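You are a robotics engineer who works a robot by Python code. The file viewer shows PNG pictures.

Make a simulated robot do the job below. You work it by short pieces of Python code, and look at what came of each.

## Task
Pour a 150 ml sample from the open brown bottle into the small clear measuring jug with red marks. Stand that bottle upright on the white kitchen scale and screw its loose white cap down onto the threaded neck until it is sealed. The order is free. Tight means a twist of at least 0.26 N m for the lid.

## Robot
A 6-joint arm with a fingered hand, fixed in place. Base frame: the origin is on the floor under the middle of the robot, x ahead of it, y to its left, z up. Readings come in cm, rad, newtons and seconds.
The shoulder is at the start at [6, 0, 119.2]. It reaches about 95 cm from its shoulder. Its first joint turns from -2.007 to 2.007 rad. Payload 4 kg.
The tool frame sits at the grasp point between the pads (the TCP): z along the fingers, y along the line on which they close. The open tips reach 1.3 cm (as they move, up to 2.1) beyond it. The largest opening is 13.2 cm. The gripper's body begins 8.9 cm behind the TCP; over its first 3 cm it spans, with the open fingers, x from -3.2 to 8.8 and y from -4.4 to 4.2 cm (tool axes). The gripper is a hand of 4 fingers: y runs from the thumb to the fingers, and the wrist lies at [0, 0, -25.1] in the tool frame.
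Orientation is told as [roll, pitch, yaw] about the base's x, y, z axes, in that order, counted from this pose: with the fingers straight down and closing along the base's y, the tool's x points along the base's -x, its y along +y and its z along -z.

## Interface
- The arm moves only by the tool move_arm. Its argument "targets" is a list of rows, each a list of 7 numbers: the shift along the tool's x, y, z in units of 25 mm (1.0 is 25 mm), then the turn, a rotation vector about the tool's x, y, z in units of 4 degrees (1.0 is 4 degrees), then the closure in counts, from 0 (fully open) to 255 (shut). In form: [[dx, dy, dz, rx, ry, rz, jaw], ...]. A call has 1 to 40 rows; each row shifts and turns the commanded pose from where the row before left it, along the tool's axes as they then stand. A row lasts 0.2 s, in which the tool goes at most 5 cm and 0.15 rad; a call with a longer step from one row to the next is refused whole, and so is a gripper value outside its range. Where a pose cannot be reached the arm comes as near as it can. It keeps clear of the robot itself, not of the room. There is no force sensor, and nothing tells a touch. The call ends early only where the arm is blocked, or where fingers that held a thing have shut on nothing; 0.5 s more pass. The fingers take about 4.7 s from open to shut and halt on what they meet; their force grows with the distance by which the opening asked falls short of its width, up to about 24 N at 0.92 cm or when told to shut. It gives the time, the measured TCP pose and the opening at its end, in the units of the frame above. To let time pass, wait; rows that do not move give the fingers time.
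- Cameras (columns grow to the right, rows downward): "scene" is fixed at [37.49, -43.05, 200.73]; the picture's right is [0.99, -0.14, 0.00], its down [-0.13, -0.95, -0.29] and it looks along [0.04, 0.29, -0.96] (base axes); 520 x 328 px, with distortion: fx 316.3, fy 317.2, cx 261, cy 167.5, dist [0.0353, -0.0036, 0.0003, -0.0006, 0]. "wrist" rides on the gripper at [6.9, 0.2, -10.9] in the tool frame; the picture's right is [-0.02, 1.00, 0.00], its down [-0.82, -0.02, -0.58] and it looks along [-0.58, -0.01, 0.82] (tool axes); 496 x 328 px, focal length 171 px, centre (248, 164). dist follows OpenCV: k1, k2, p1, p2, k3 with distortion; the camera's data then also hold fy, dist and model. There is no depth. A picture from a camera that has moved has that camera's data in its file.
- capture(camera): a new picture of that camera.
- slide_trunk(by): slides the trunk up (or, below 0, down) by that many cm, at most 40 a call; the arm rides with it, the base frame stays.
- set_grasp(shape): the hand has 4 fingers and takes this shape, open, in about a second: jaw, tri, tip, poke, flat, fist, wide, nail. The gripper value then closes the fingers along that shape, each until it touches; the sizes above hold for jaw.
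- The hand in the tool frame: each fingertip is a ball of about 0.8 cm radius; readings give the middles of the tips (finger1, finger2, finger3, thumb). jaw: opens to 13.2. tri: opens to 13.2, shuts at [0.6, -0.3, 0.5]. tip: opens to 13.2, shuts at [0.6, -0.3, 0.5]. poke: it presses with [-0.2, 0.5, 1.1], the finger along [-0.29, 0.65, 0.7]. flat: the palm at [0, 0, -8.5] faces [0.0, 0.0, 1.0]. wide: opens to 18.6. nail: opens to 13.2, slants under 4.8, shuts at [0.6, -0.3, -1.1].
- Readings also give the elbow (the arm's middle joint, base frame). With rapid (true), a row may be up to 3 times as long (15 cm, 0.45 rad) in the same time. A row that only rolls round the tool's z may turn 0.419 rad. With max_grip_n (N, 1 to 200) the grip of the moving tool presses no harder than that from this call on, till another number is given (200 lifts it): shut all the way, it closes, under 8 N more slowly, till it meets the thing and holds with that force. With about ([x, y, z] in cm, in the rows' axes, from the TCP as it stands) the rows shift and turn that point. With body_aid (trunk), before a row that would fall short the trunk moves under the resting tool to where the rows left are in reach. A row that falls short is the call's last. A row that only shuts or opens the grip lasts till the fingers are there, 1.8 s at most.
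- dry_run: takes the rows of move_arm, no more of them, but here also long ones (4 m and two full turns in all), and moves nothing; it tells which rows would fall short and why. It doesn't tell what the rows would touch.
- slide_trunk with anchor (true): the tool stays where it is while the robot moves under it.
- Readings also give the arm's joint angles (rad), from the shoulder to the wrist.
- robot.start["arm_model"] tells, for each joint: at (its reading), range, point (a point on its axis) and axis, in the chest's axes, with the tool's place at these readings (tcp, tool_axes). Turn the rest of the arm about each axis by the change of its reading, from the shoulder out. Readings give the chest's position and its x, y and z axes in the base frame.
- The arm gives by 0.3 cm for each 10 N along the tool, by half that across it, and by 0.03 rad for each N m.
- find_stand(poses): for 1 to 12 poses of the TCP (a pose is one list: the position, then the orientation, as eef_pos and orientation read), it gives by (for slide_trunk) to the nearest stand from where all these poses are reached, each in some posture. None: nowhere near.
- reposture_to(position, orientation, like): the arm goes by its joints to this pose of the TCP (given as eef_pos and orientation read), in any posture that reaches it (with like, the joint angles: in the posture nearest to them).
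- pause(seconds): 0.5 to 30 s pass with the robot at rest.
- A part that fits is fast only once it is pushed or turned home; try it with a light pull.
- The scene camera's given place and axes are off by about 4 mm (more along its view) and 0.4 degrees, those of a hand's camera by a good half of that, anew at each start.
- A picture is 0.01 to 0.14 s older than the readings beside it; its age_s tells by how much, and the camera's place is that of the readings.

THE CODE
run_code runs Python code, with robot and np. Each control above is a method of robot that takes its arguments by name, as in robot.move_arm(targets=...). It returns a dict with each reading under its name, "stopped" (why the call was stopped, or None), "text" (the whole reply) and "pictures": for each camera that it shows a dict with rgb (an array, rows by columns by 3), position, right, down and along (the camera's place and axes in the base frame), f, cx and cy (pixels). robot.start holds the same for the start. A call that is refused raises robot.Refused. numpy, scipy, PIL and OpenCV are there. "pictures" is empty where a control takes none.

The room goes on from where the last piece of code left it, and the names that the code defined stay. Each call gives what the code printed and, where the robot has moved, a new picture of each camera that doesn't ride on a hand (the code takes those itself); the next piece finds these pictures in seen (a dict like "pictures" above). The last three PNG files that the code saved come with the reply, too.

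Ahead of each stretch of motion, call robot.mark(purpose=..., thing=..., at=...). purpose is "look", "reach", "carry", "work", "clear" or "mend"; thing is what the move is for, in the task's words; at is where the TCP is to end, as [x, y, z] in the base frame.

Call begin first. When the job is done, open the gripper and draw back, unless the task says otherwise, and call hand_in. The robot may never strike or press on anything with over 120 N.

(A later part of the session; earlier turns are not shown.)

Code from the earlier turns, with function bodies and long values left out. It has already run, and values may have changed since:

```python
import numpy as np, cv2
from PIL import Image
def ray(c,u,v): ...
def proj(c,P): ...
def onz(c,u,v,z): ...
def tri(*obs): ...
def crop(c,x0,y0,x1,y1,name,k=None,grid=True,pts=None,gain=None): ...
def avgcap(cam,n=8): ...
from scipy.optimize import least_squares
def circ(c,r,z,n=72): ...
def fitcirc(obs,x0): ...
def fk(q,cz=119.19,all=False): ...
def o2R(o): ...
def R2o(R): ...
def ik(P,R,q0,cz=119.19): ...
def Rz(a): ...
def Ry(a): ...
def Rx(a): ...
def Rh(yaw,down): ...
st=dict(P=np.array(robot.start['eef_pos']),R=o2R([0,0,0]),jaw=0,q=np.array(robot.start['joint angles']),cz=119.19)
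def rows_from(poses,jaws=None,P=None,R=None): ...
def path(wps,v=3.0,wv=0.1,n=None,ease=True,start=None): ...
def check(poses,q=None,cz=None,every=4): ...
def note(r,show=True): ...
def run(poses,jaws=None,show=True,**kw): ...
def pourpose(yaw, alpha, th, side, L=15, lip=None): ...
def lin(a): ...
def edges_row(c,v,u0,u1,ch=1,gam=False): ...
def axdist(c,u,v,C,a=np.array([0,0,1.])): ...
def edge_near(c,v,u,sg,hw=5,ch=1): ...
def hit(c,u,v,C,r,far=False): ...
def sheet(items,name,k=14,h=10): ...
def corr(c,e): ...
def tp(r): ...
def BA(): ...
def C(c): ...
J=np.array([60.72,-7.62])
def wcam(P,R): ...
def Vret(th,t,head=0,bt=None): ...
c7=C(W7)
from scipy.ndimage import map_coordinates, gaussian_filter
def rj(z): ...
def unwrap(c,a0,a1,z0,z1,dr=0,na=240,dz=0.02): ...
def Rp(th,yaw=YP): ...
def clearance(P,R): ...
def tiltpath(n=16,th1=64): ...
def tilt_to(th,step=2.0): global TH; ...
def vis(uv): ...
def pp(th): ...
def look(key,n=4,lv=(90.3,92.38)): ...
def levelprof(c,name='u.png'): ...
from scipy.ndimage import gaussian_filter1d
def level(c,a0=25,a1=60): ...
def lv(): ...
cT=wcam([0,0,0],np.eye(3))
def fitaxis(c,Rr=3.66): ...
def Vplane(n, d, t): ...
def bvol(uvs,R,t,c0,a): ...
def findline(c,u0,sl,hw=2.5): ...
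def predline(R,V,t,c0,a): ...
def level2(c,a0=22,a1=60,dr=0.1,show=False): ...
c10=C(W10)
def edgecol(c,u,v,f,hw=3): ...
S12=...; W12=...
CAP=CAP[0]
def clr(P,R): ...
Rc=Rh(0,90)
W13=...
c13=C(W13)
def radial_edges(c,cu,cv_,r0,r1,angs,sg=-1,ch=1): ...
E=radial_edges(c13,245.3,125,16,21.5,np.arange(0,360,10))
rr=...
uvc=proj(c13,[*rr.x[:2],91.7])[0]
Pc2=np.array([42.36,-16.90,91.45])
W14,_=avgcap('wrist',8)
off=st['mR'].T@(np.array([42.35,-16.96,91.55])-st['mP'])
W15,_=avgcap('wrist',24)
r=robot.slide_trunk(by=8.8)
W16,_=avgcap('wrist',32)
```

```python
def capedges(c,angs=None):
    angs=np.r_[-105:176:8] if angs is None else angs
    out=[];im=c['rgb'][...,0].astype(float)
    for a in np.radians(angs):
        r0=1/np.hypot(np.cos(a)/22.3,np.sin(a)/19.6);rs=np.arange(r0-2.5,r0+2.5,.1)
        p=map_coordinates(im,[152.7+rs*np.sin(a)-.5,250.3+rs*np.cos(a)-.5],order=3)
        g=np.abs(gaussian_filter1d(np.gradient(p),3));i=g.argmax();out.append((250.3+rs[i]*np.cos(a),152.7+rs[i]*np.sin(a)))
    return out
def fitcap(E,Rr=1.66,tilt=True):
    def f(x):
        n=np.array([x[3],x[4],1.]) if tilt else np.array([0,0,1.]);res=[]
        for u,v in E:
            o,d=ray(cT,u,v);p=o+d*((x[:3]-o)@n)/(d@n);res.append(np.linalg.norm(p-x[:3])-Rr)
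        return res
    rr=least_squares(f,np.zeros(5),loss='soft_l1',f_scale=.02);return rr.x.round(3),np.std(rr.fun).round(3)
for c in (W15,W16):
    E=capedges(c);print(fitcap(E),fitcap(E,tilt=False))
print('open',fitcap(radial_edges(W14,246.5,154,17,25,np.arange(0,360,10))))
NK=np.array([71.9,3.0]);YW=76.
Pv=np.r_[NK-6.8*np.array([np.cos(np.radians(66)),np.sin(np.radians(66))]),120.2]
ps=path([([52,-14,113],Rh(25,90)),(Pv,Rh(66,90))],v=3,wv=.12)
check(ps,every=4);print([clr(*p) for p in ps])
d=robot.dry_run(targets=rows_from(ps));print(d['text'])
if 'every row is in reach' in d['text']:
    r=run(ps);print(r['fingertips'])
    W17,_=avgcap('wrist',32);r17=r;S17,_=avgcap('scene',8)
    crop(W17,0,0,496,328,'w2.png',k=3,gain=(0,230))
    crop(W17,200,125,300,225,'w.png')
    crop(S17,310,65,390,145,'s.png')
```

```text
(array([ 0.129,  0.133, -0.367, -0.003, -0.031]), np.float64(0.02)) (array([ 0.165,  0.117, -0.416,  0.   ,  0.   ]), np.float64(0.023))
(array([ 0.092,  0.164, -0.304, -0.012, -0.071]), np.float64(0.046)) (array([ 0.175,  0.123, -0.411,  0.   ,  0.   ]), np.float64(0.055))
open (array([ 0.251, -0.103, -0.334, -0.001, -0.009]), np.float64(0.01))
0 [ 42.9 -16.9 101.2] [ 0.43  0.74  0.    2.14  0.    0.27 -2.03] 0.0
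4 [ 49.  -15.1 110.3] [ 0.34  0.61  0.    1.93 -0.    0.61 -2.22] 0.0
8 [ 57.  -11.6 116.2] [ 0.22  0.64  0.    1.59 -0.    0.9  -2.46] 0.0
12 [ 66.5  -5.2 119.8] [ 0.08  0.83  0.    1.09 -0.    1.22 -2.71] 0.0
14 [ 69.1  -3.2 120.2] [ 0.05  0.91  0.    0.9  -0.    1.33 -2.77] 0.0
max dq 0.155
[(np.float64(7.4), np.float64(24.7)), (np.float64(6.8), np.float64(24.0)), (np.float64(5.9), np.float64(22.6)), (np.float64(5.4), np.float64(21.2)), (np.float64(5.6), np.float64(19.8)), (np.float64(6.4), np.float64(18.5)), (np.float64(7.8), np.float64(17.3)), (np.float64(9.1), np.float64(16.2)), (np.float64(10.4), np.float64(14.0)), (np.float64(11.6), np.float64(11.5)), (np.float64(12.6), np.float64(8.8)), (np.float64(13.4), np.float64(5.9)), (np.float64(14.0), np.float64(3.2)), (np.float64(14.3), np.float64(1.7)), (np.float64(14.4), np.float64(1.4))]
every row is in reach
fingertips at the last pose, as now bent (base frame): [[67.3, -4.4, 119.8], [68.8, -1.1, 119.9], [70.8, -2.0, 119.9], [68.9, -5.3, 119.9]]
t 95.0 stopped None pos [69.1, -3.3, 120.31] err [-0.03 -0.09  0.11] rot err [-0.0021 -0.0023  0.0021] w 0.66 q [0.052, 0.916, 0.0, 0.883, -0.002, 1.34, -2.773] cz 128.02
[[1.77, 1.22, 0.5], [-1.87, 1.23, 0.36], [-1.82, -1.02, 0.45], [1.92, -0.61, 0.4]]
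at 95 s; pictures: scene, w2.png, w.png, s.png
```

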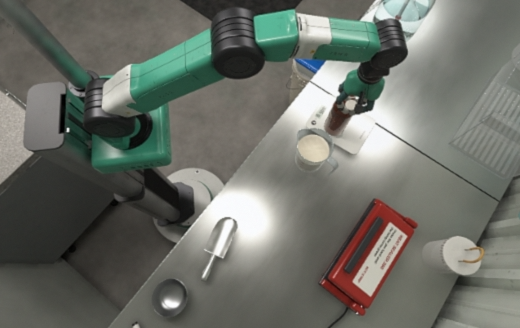

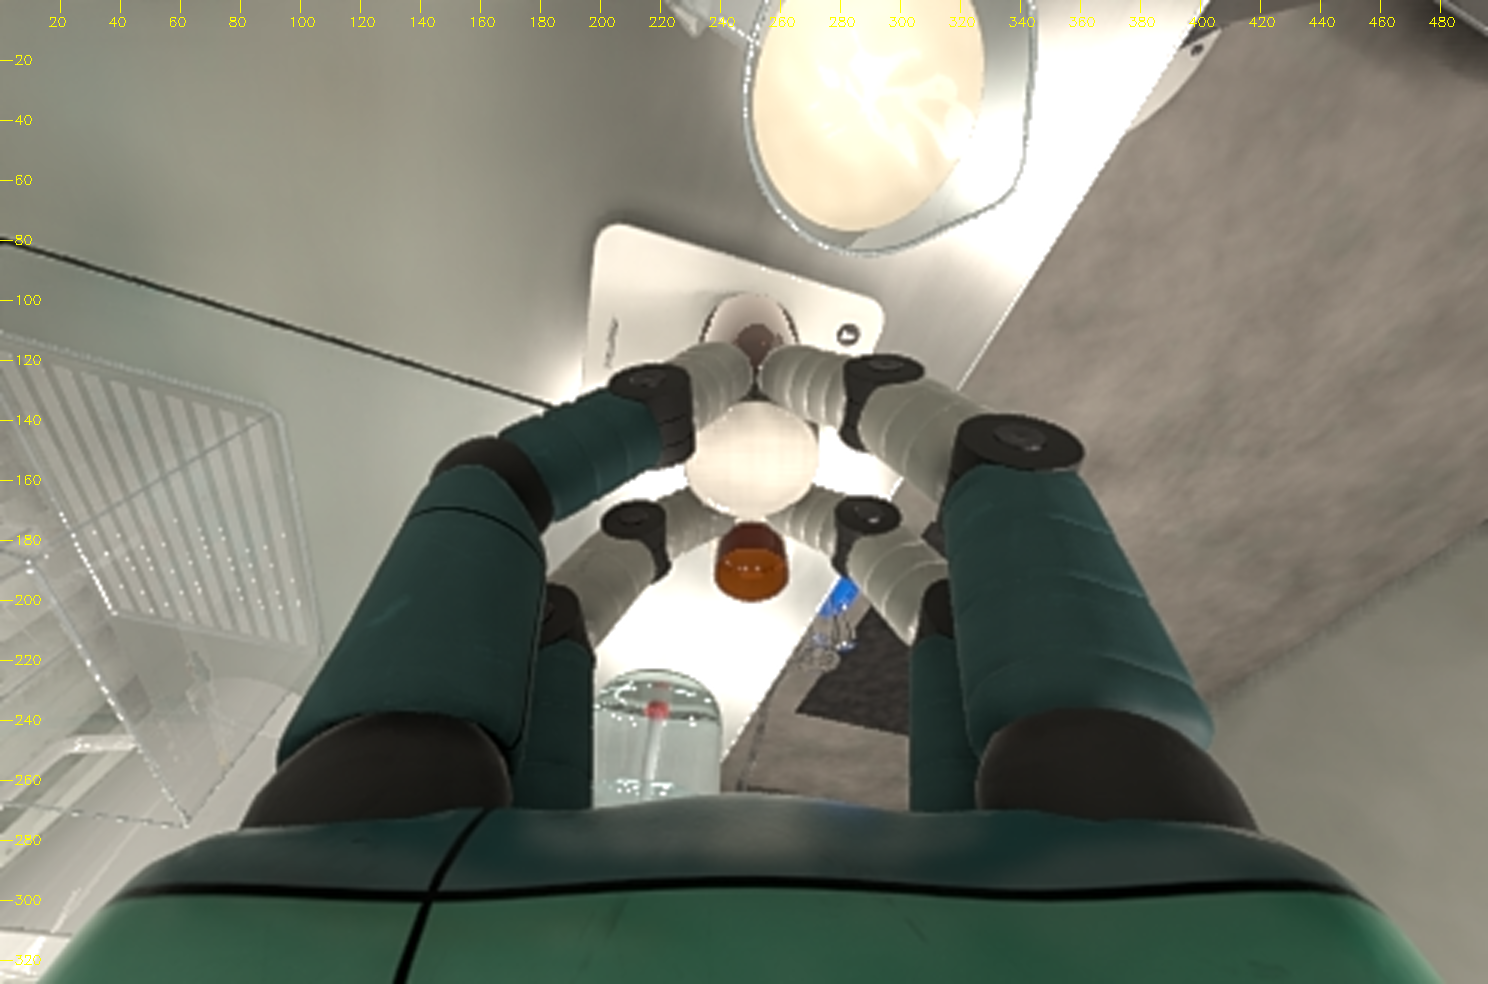

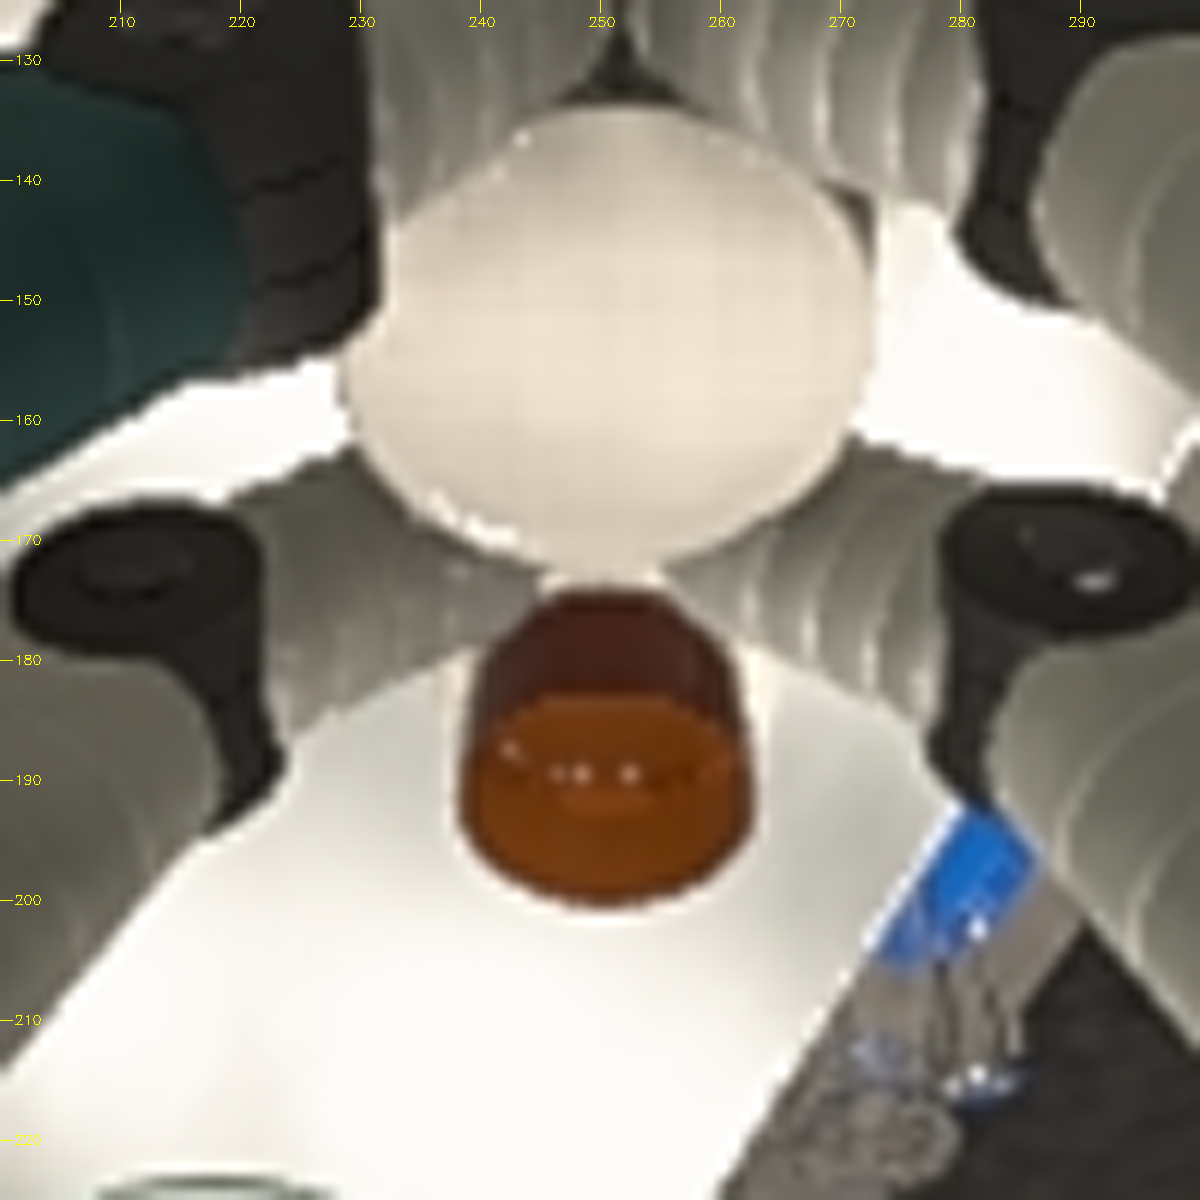

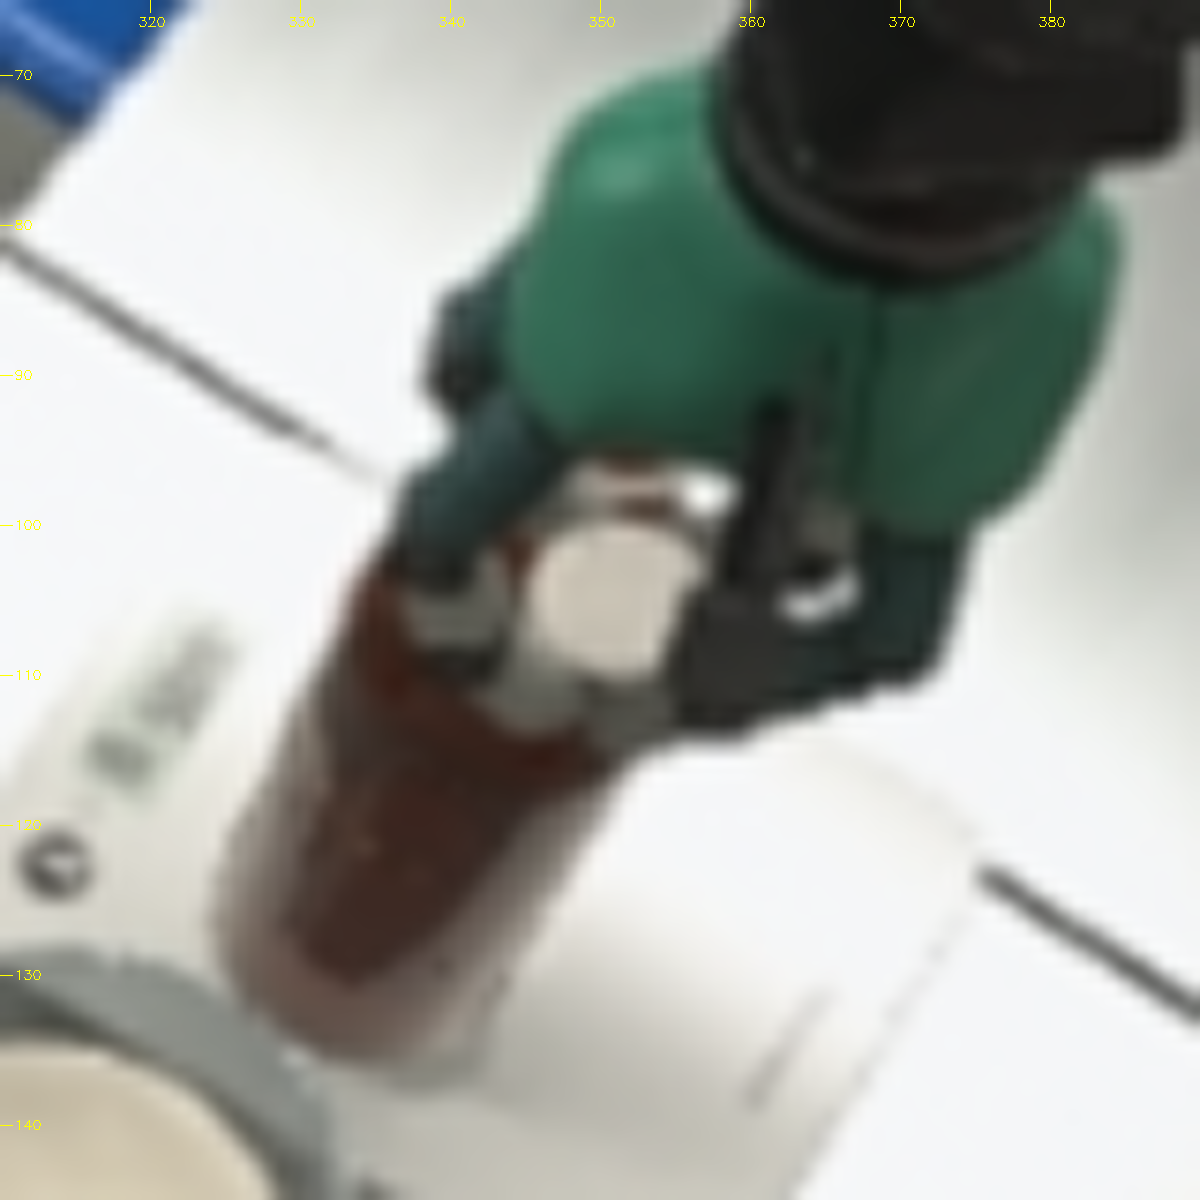

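```python
c17=C(W17);c12=C(W12)
def ell_edges(c,cu,cv_,a_,b_,angs,ch=2,hw=2):
    out=[];im=c['rgb'][...,ch].astype(float)
    for a in np.radians(angs):
        r0=1/np.hypot(np.cos(a)/a_,np.sin(a)/b_);rs=np.arange(r0-hw,r0+hw,.05)
        p=map_coordinates(im,[cv_+rs*np.sin(a)-.5,cu+rs*np.cos(a)-.5],order=3)
        g=np.abs(gaussian_filter1d(np.gradient(p),5));i=g.argmax();out.append((cu+rs[i]*np.cos(a),cv_+rs[i]*np.sin(a)))
    return out
EN=ell_edges(W17,250.7,191.8,12.4,9.1,np.arange(0,181,10))+ell_edges(W17,250.7,191.8,12.4,9.1,np.arange(225,316,10),0,1.5)
for z in (117.2,117.4,117.6):
    p=np.array([onz(c17,u,v,z) for u,v in EN]);rr=least_squares(lambda x:np.linalg.norm(p[:,:2]-x[:2],axis=1)-x[2],[72,3,1.35],loss='soft_l1',f_scale=.03);print(z,rr.x.round(3),np.abs(rr.fun).max().round(2))
    print('   W12 sides',[np.round(axdist(c12,edge_near(W12,223,u,sg,2,2),223.5,rr.x[:2]),2) for u,sg in ((236.3,-1),(256.3,1))],'top',hit(c12,246.5,edgecol(W12,246,229.5,lambda a:a[:,2],2),rr.x[:2],1.35).round(2), 'scene',proj(C(S12),[*rr.x[:2],z]).round(1))
EC=ell_edges(W17,250.3,153,22.3,19.6,np.r_[-135:176:8],2,1.8)
print(fitcap(EC,1.68),fitcap(EC,1.68,False))
P17,R17=tp(r17);print('cap in scene',proj(C(S17),P17+R17@[0,.125,-.14]))
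crop(W17,215,120,290,210,'w.png',pts=EN+EC+proj(cT,circ([0,.125],1.7,1.41,36)).tolist())
crop(W12,225,200,270,240,'w2.png',pts=np.vstack([proj(c12,circ([71.85,3.05],1.35,117.4,24)),proj(c12,circ([71.85,3.05],1.65,115.95,24))]))
```

```text
117.2 [72.076  3.445  1.431] 0.04
   W12 sides [array([  1.74, 117.17]), array([ -0.95, 117.28])] top [ 71.12   4.4  117.5 ] scene [[353.   89.5]]
117.4 [71.993  3.265  1.41 ] 0.04
   W12 sides [array([  1.6 , 117.22]), array([ -1.12, 117.33])] top [ 71.16   4.33 117.55] scene [[353.   89.7]]
117.6 [71.91   3.085  1.39 ] 0.04
   W12 sides [array([  1.45, 117.28]), array([ -1.28, 117.38])] top [ 71.21   4.24 117.6 ] scene [[353.1  89.9]]
(array([ 0.045,  0.138, -0.257,  0.004, -0.055]), np.float64(0.061)) (array([ 0.066,  0.112, -0.279,  0.   ,  0.   ]), np.float64(0.065))
cap in scene [[350.75608206 105.54817572]]
at 95 s; pictures: w.png, w2.png
```

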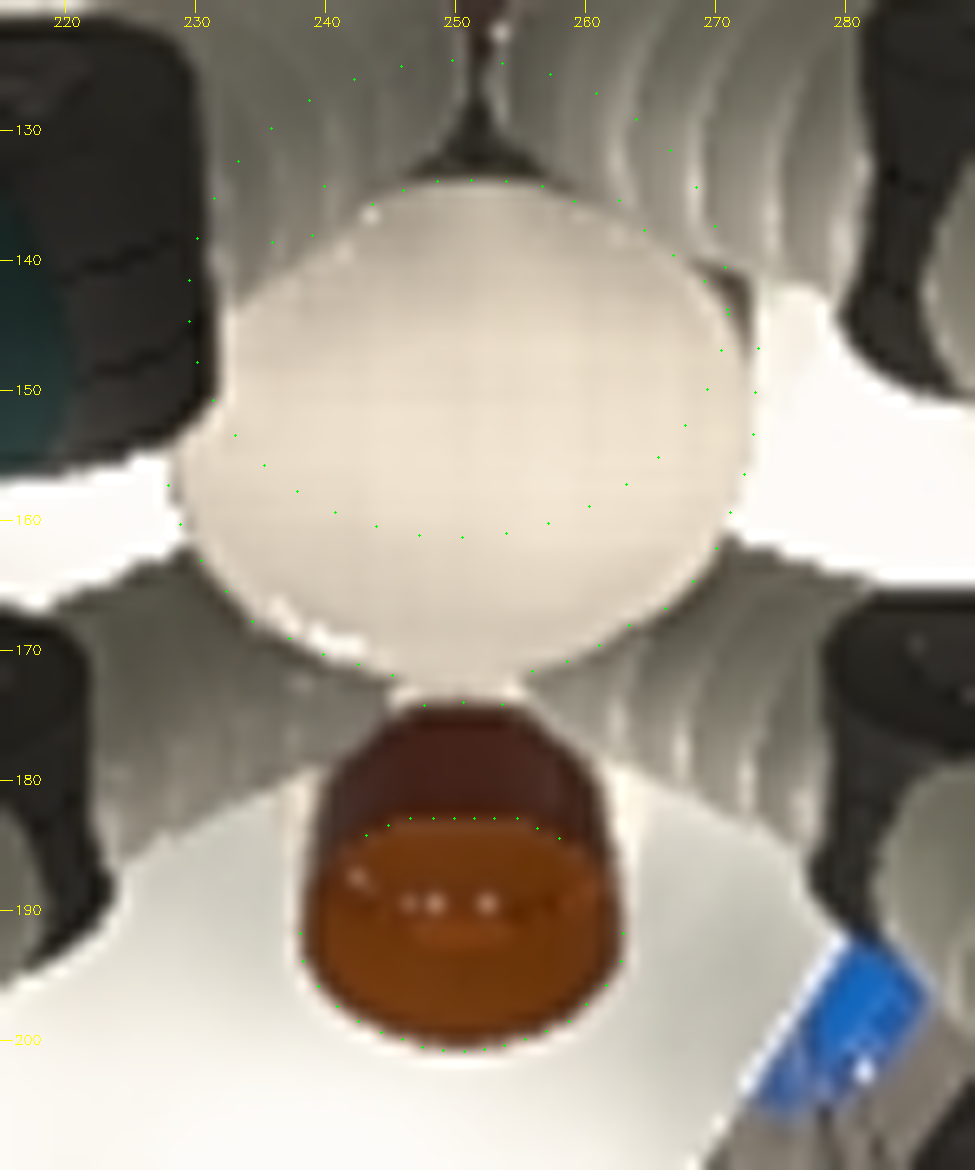

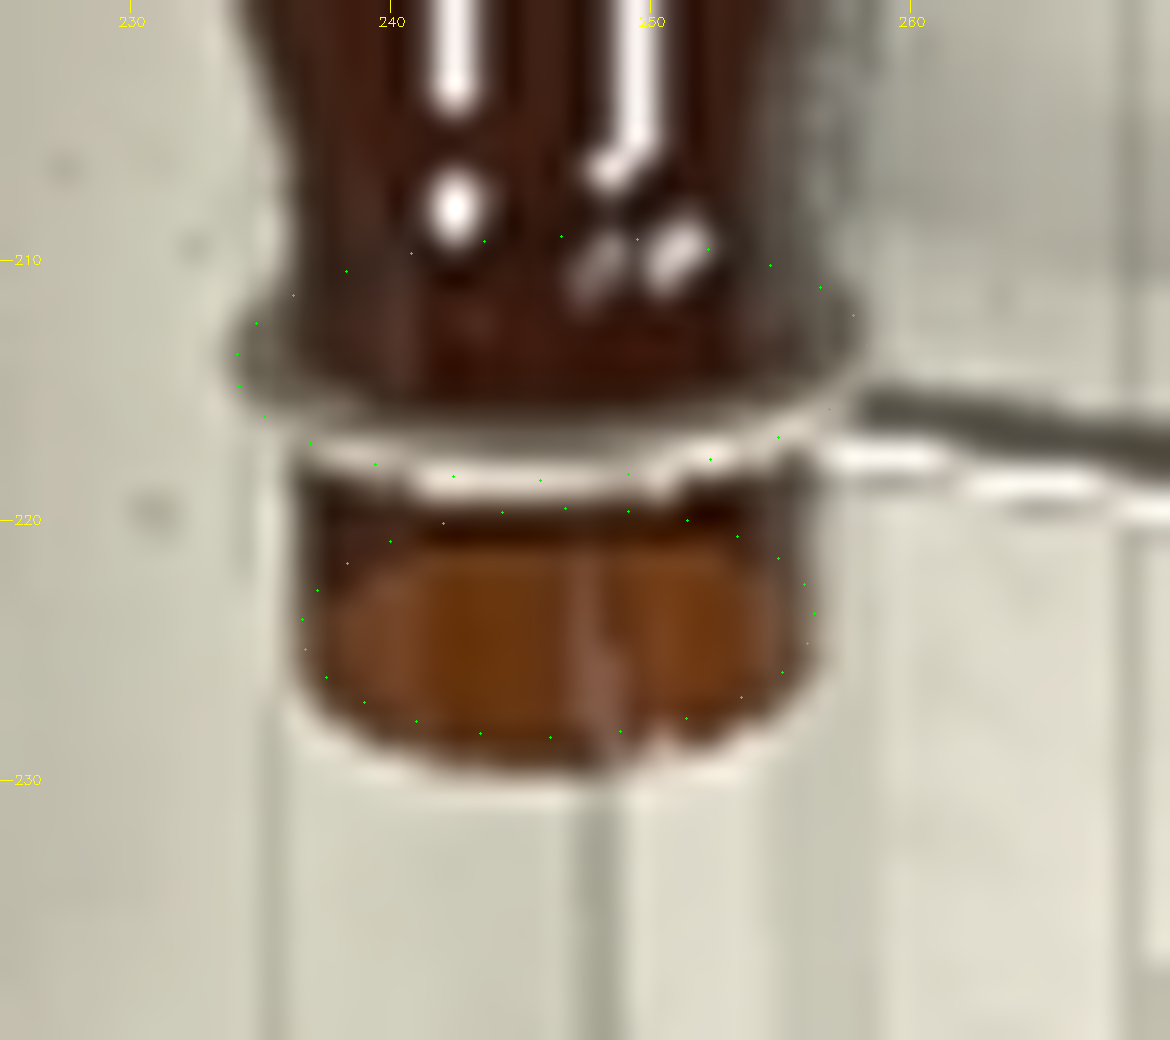

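```python
NK=np.array([71.89,3.05]);CO=np.array([0.02,0.10,0]);YW=79.
def cp(yaw,z,cor=(0,0)):
    R=Rh(yaw,90);return np.r_[NK+cor,z]-R@CO,R
robot.mark(purpose='carry',thing='white cap onto the bottle neck',at=[71.9,3.0,118.0])
P1,R1=cp(YW,119.45)
r=run(path([(P1+[-.3,-.7,.45],Rh(77.5,90)),(P1,R1)],v=1.5,wv=.08)+[(P1,R1)])
print('cap centre - neck',((st['mP']+st['mR']@(CO+[0,0,1.4]))[:2]-NK).round(3))
W18,_=avgcap('wrist',24);r18=r;S18,_=avgcap('scene',8)
c=C(W18);crop(W18,195,40,305,190,'w.png',pts=np.vstack([proj(c,circ(NK,3.65,z,48)) for z in (92,106.8)]+[proj(c,circ(NK,1.65,116.1,24))]))
crop(S18,310,55,390,145,'s.png')
```

```text
t 96.8 stopped None pos [72.03, 2.92, 119.65] err [ 0.04 -0.13  0.2 ] rot err [ 0.001  -0.0002 -0.0068] w 0.66 q [-0.044, 1.061, 0.0, 0.602, 0.002, 1.478, -2.901] cz 128.02
cap centre - neck [ 0.038 -0.128]
at 97 s; pictures: scene, w.png, s.png
```

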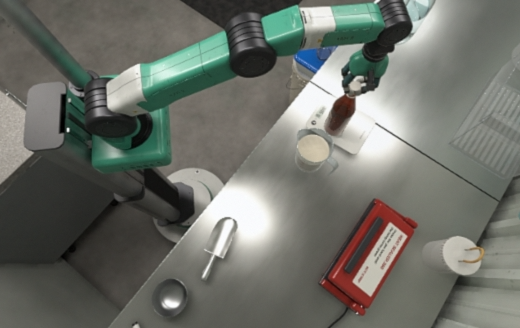

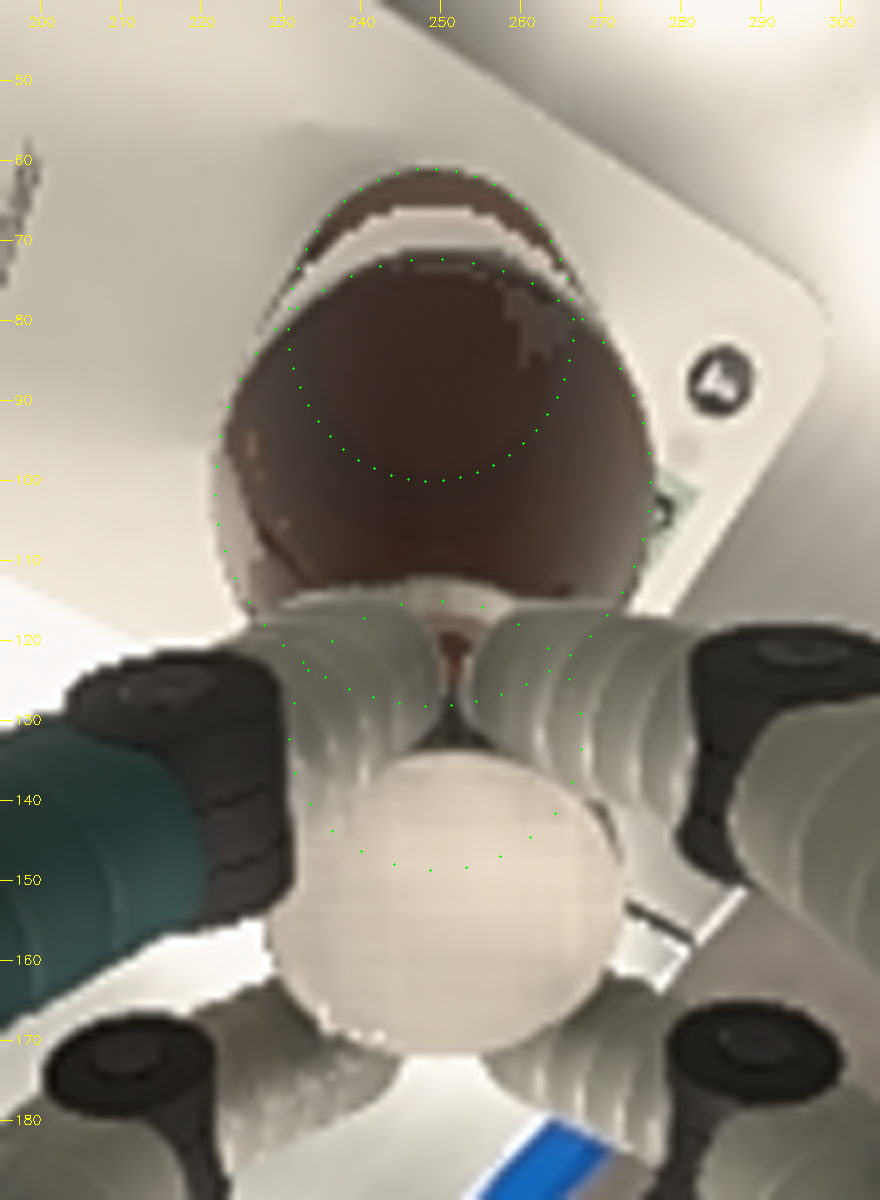

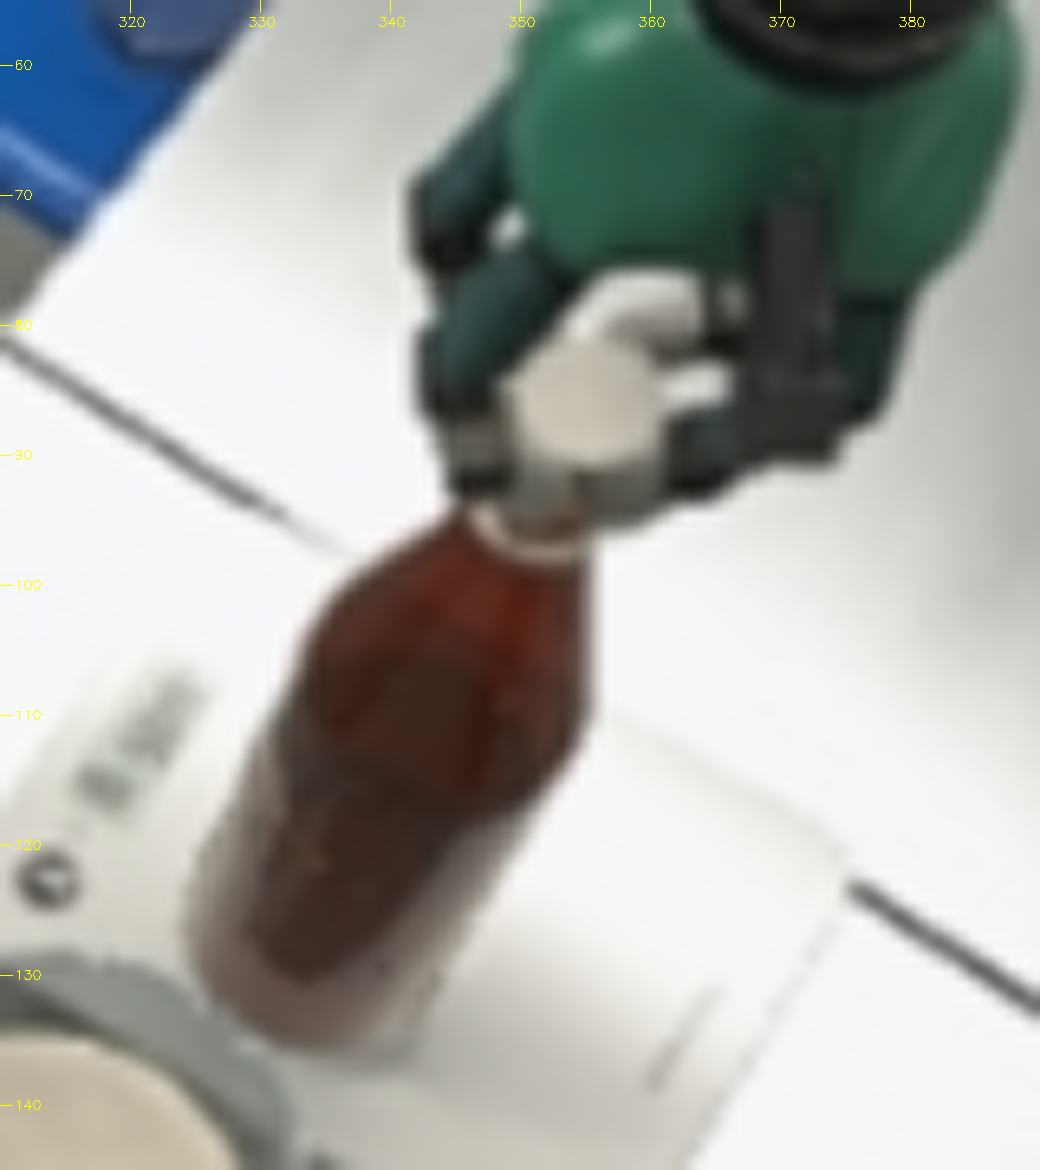

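```python
COR=np.array([-0.02,0.04]);CL=[]
def snap(tag):
    Wx,_=avgcap('wrist',12);Sx,_=avgcap('scene',6);CL.append((tag,Wx,Sx,st['r']));print(tag,st['r']['fingertips'])
def strip(items):
    t1=[];t2=[]
    for tag,Wx,Sx,rr in items:
        a=cv2.resize(np.clip(Wx['rgb'][50:185,210:300],0,255).astype(np.uint8),None,fx=5,fy=5,interpolation=cv2.INTER_CUBIC)
        for u,v in np.vstack([proj(C(Wx),circ(NK,3.65,z,36)) for z in (92,106.8)]): cv2.circle(a,(int((u-210)*5),int((v-50)*5)),1,(0,255,0),-1)
        cv2.putText(a,str(tag),(4,16),0,.6,(255,0,0),2)
        b=cv2.resize(np.clip(Sx['rgb'][72:142,300:375],0,255).astype(np.uint8),None,fx=6,fy=6,interpolation=cv2.INTER_CUBIC)
        t1.append(np.vstack([a,b]))
    Image.fromarray(np.hstack(t1)).save('strip.png')
CL.append(('119.45',W18,S18,r18))
r=run([cp(YW,z,COR) for z in (119.15,118.85,118.55)]);snap('118.55')
if st['mP'][2]-st['P'][2]<0.33:
    r=run([cp(YW,z,COR) for z in (118.35,118.15)]);snap('118.15')
strip(CL[-3:])
```

```text
t 97.9 stopped None pos [71.9, 3.01, 118.93] err [-0.07 -0.08  0.38] rot err [ 0.0012 -0.0043 -0.0068] w 0.65 q [-0.045, 1.058, 0.0, 0.634, 0.002, 1.449, -2.899] cz 128.03
118.55 [[1.76, 1.12, 0.46], [-1.87, 1.23, 0.36], [-1.82, -1.02, 0.45], [1.92, -0.61, 0.4]]
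at 98 s; pictures: scene, strip.png
```

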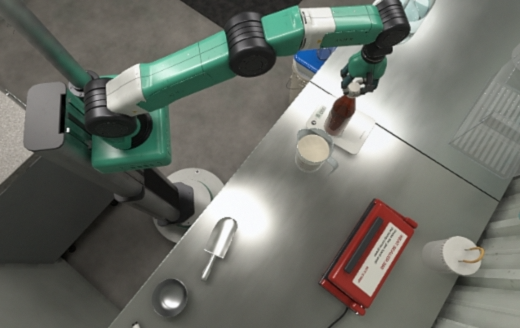

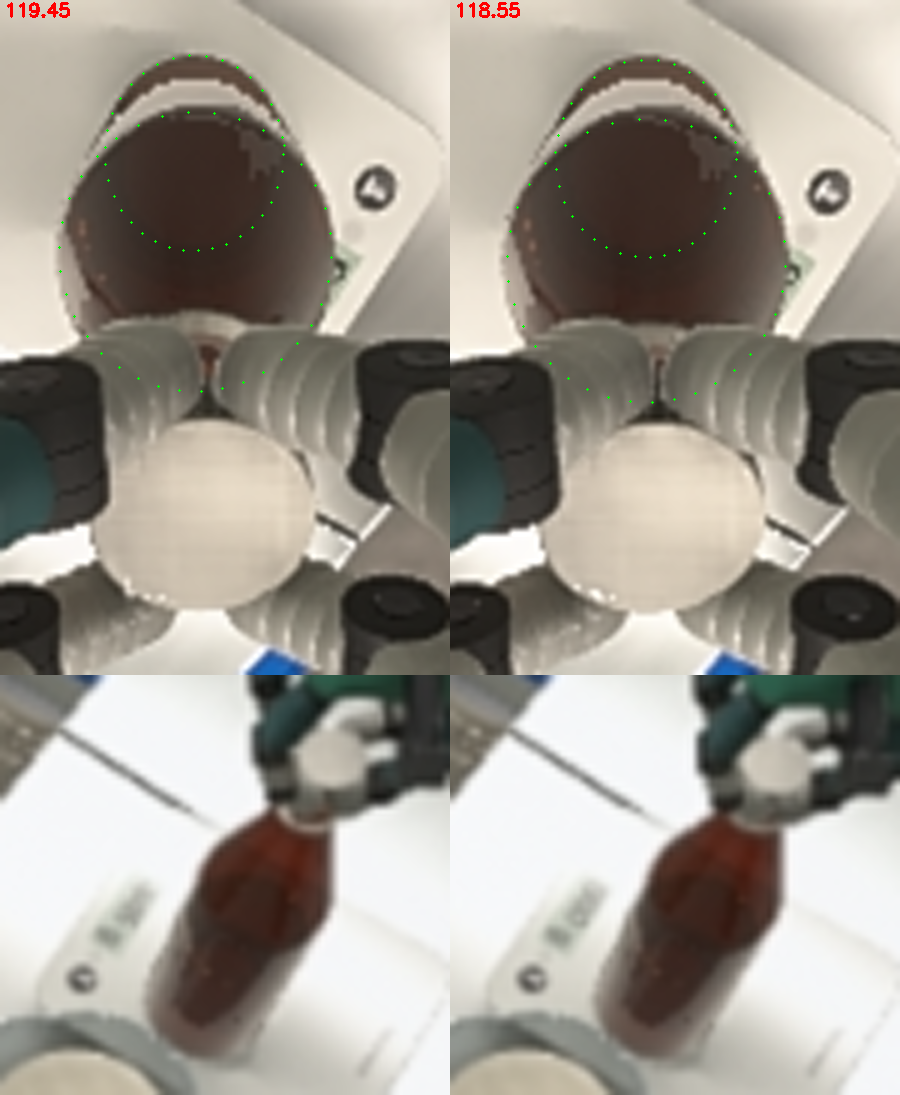

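```python
def disp(S): return S['rgb'][104:120,313:328].mean(2)
Wx,_=avgcap('wrist',48);Sx,_=avgcap('scene',16);c=C(Wx)
print('display diff',np.abs(disp(Sx)-disp(S18)).max(),np.abs(disp(S17)-disp(S18)).max())
print('cap',fitcap(ell_edges(W18,250.3,153,22.3,19.6,np.r_[-110:176:6],2,1.8),1.68),fitcap(ell_edges(Wx,250.6,153.2,22.3,19.6,np.r_[-110:176:6],2,1.8),1.68))
for cc,nm in ((C(W18),'before'),(c,'now')):
    o=[]
    for v in range(90,112,3):
        l=edge_near(cc,v,221.5,-1,3,2);rr_=edge_near(cc,v,277,1,3,1);o.append((axdist(cc,l,v+.5,NK)[0],axdist(cc,rr_,v+.5,NK)[0]))
    print(nm,np.round(o,2).T)
crop(Wx,220,105,285,178,'w.png',gain=(30,220),pts=np.vstack([proj(c,circ(NK,1.75,116.0,48)),proj(c,circ(NK,1.38,117.6,36))]))
Image.fromarray(np.hstack([cv2.resize(np.clip((disp(S)-120)*2,0,255).astype(np.uint8),None,fx=24,fy=24,interpolation=cv2.INTER_CUBIC) for S in (S17,S18,Sx)])).save('d.png')
crop(W18,220,105,285,178,'w2.png',gain=(30,220),pts=np.vstack([proj(C(W18),circ(NK,1.75,116.0,48)),proj(C(W18),circ(NK,1.38,116.2,36))]))
```

```text
display diff 23.125 4.791666666666657
cap (array([ 0.118,  0.13 , -0.387,  0.042, -0.028]), np.float64(0.036)) (array([ 0.059,  0.124, -0.369,  0.043, -0.025]), np.float64(0.032))
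before [[ 3.6   3.54  3.42  3.42  2.94  3.15  3.01  2.83]
 [-3.67 -3.58 -3.5  -3.4  -3.46 -3.35 -2.97 -2.79]]
now [[ 3.7   3.62  3.54  3.3   3.07  2.86  3.12  2.96]
 [-3.7  -3.66 -3.56 -3.48 -3.42 -3.45 -3.07 -2.91]]
at 98 s; pictures: w.png, d.png, w2.png
```

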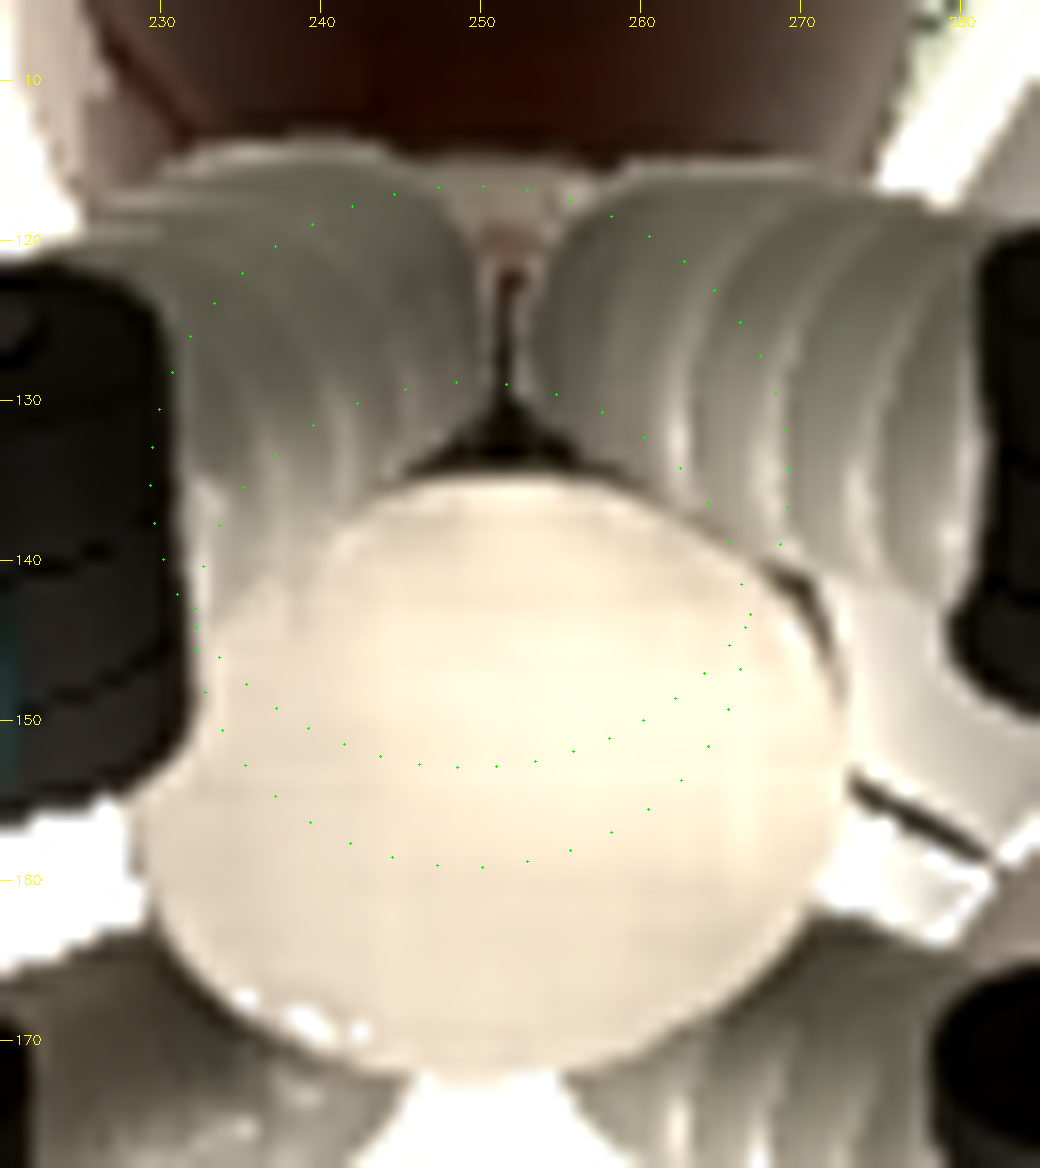

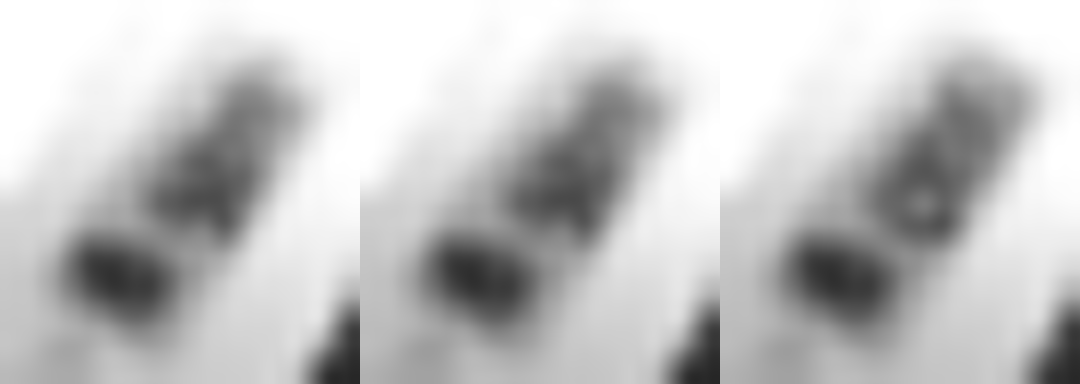

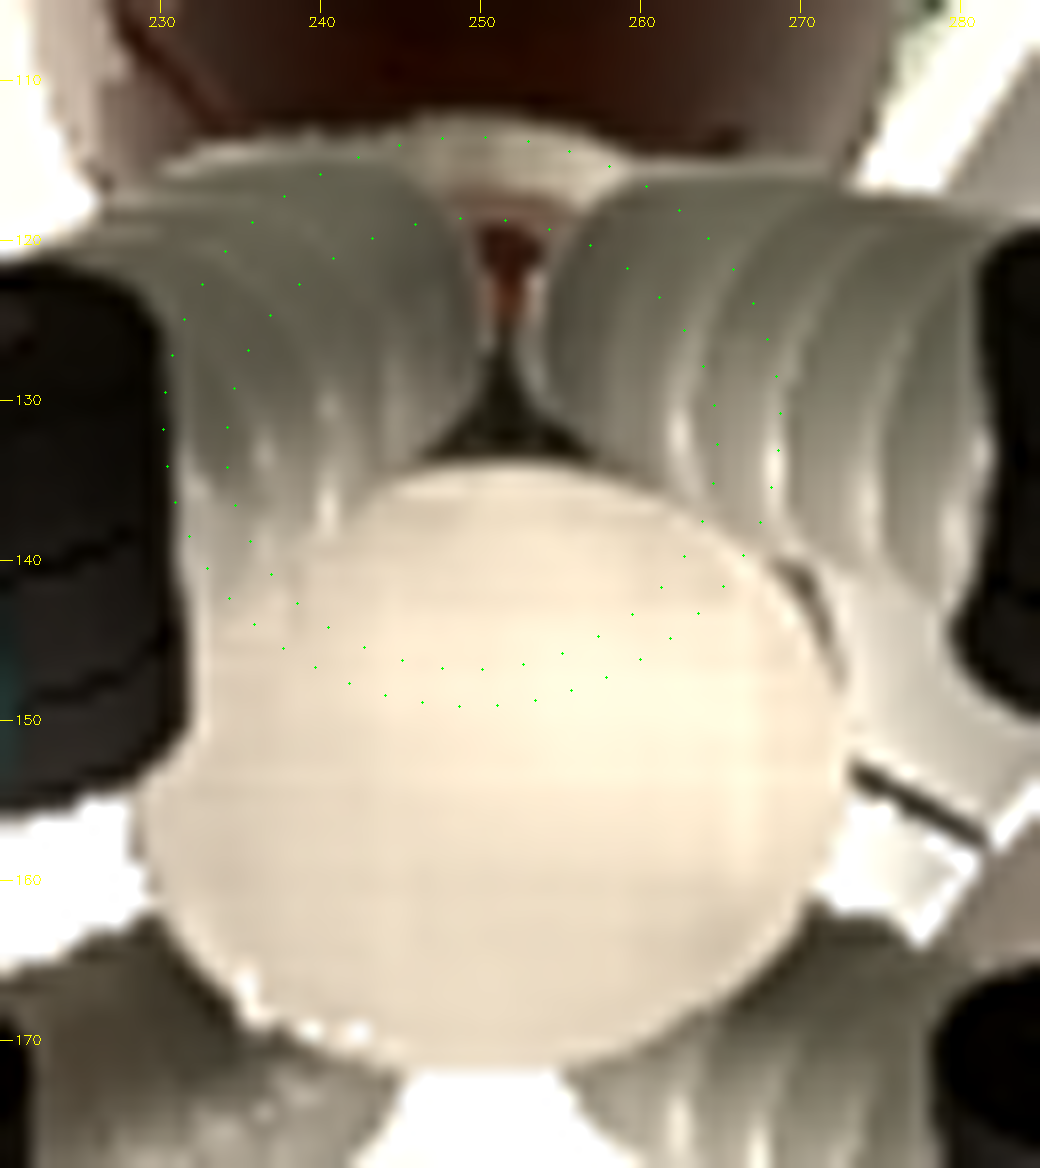

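```python
NK=np.array([71.89,3.0]);CO=np.array([-0.03,0.11,0]);COR=np.array([0.04,0.07])
def capoff(): return ((st['mP']+st['mR']@(CO+[0,0,1.4]))[:2]-NK).round(3)
print('now',capoff())
P_=st['P'].copy()
r=run([(P_+[0,0,.45],st['R']),cp(YW,119.0,COR),cp(YW,118.88,COR)]);print(capoff());snap('118.88')
o=capoff()
if np.linalg.norm(o)>0.05: COR=COR-0.7*o
r=run([cp(YW,z,COR) for z in (118.8,118.62,118.45)]);print(capoff());snap('118.45')
print([np.abs(disp(x[2])-disp(S18)).max() for x in CL])
strip(CL[-3:])
```

```text
now [-0.086  0.063]
t 98.8 stopped None pos [72.11, 2.88, 118.94] err [ 0.08 -0.14  0.06] rot err [ 0.0022  0.0006 -0.0068] w 0.62 q [-0.044, 1.063, 0.0, 0.616, 0.002, 1.461, -2.901] cz 128.02
[ 0.117 -0.066]
118.88 [[1.76, 1.12, 0.46], [-1.87, 1.23, 0.36], [-1.82, -1.02, 0.45], [1.92, -0.61, 0.4]]
t 99.7 stopped None pos [71.99, 3.01, 118.58] err [ 0.04 -0.06  0.13] rot err [ 0.0027 -0.0016 -0.0068] w 0.62 q [-0.044, 1.058, 0.0, 0.641, 0.002, 1.442, -2.899] cz 128.02
[0.    0.065]
118.45 [[1.76, 1.12, 0.46], [-1.87, 1.23, 0.36], [-1.82, -1.02, 0.45], [1.92, -0.61, 0.4]]
[np.float64(0.0), np.float64(22.569444444444457), np.float64(23.59722222222223), np.float64(17.944444444444457)]
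at 100 s; pictures: scene, strip.png
```

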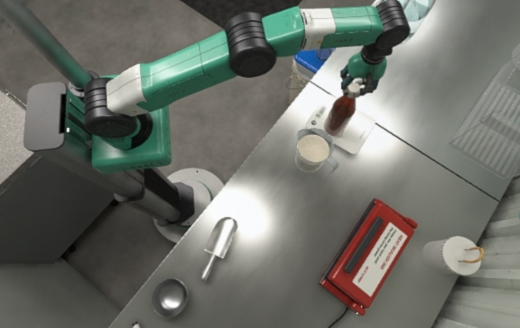

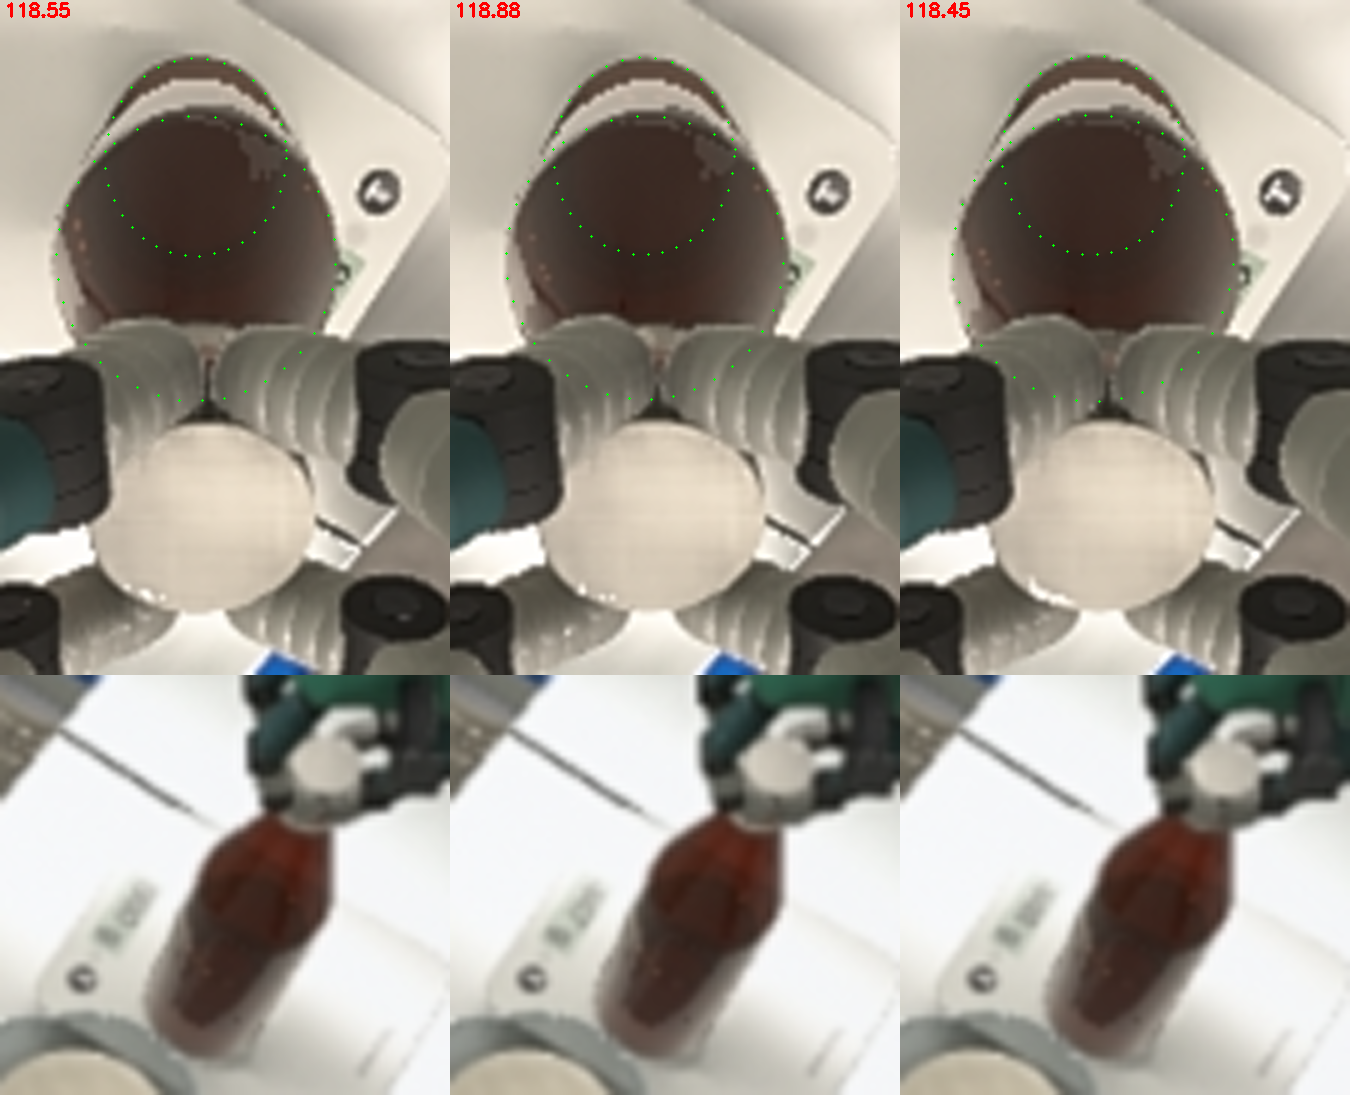

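```python
for z0,z1 in ((118.28,118.1),(117.95,117.8)):
    r=run([cp(YW,z,COR) for z in (z0,z1)]);print(capoff());snap(str(z1))
    if st['mP'][2]-st['P'][2]>0.3: break
print([np.abs(disp(x[2])-disp(S18)).max().round() for x in CL])
strip(CL[-3:])
def dstrip(items): Image.fromarray(np.hstack([cv2.resize(np.clip((disp(x[2])-120)*2,0,255).astype(np.uint8),None,fx=16,fy=16,interpolation=cv2.INTER_CUBIC) for x in items])).save('d.png')
dstrip(CL)
```

```text
t 100.3 stopped None pos [71.89, 2.89, 118.09] err [-0.06 -0.18 -0.01] rot err [ 0.0022  0.0006 -0.0068] w 0.62 q [-0.045, 1.054, 0.0, 0.661, 0.002, 1.424, -2.899] cz 128.02
[-0.103 -0.056]
118.1 [[1.76, 1.12, 0.46], [-1.87, 1.23, 0.36], [-1.82, -1.02, 0.45], [1.92, -0.61, 0.4]]
t 100.9 stopped None pos [71.88, 2.96, 117.96] err [-0.07 -0.11  0.16] rot err [ 0.0039 -0.0008 -0.0078] w 0.6 q [-0.044, 1.056, 0.0, 0.667, 0.005, 1.419, -2.901] cz 128.03
[-0.111  0.017]
117.8 [[1.83, 1.15, 0.44], [-1.87, 1.23, 0.36], [-1.82, -1.02, 0.45], [1.92, -0.61, 0.4]]
[np.float64(0.0), np.float64(23.0), np.float64(24.0), np.float64(18.0), np.float64(20.0), np.float64(27.0)]
at 101 s; pictures: scene, strip.png, d.png
```

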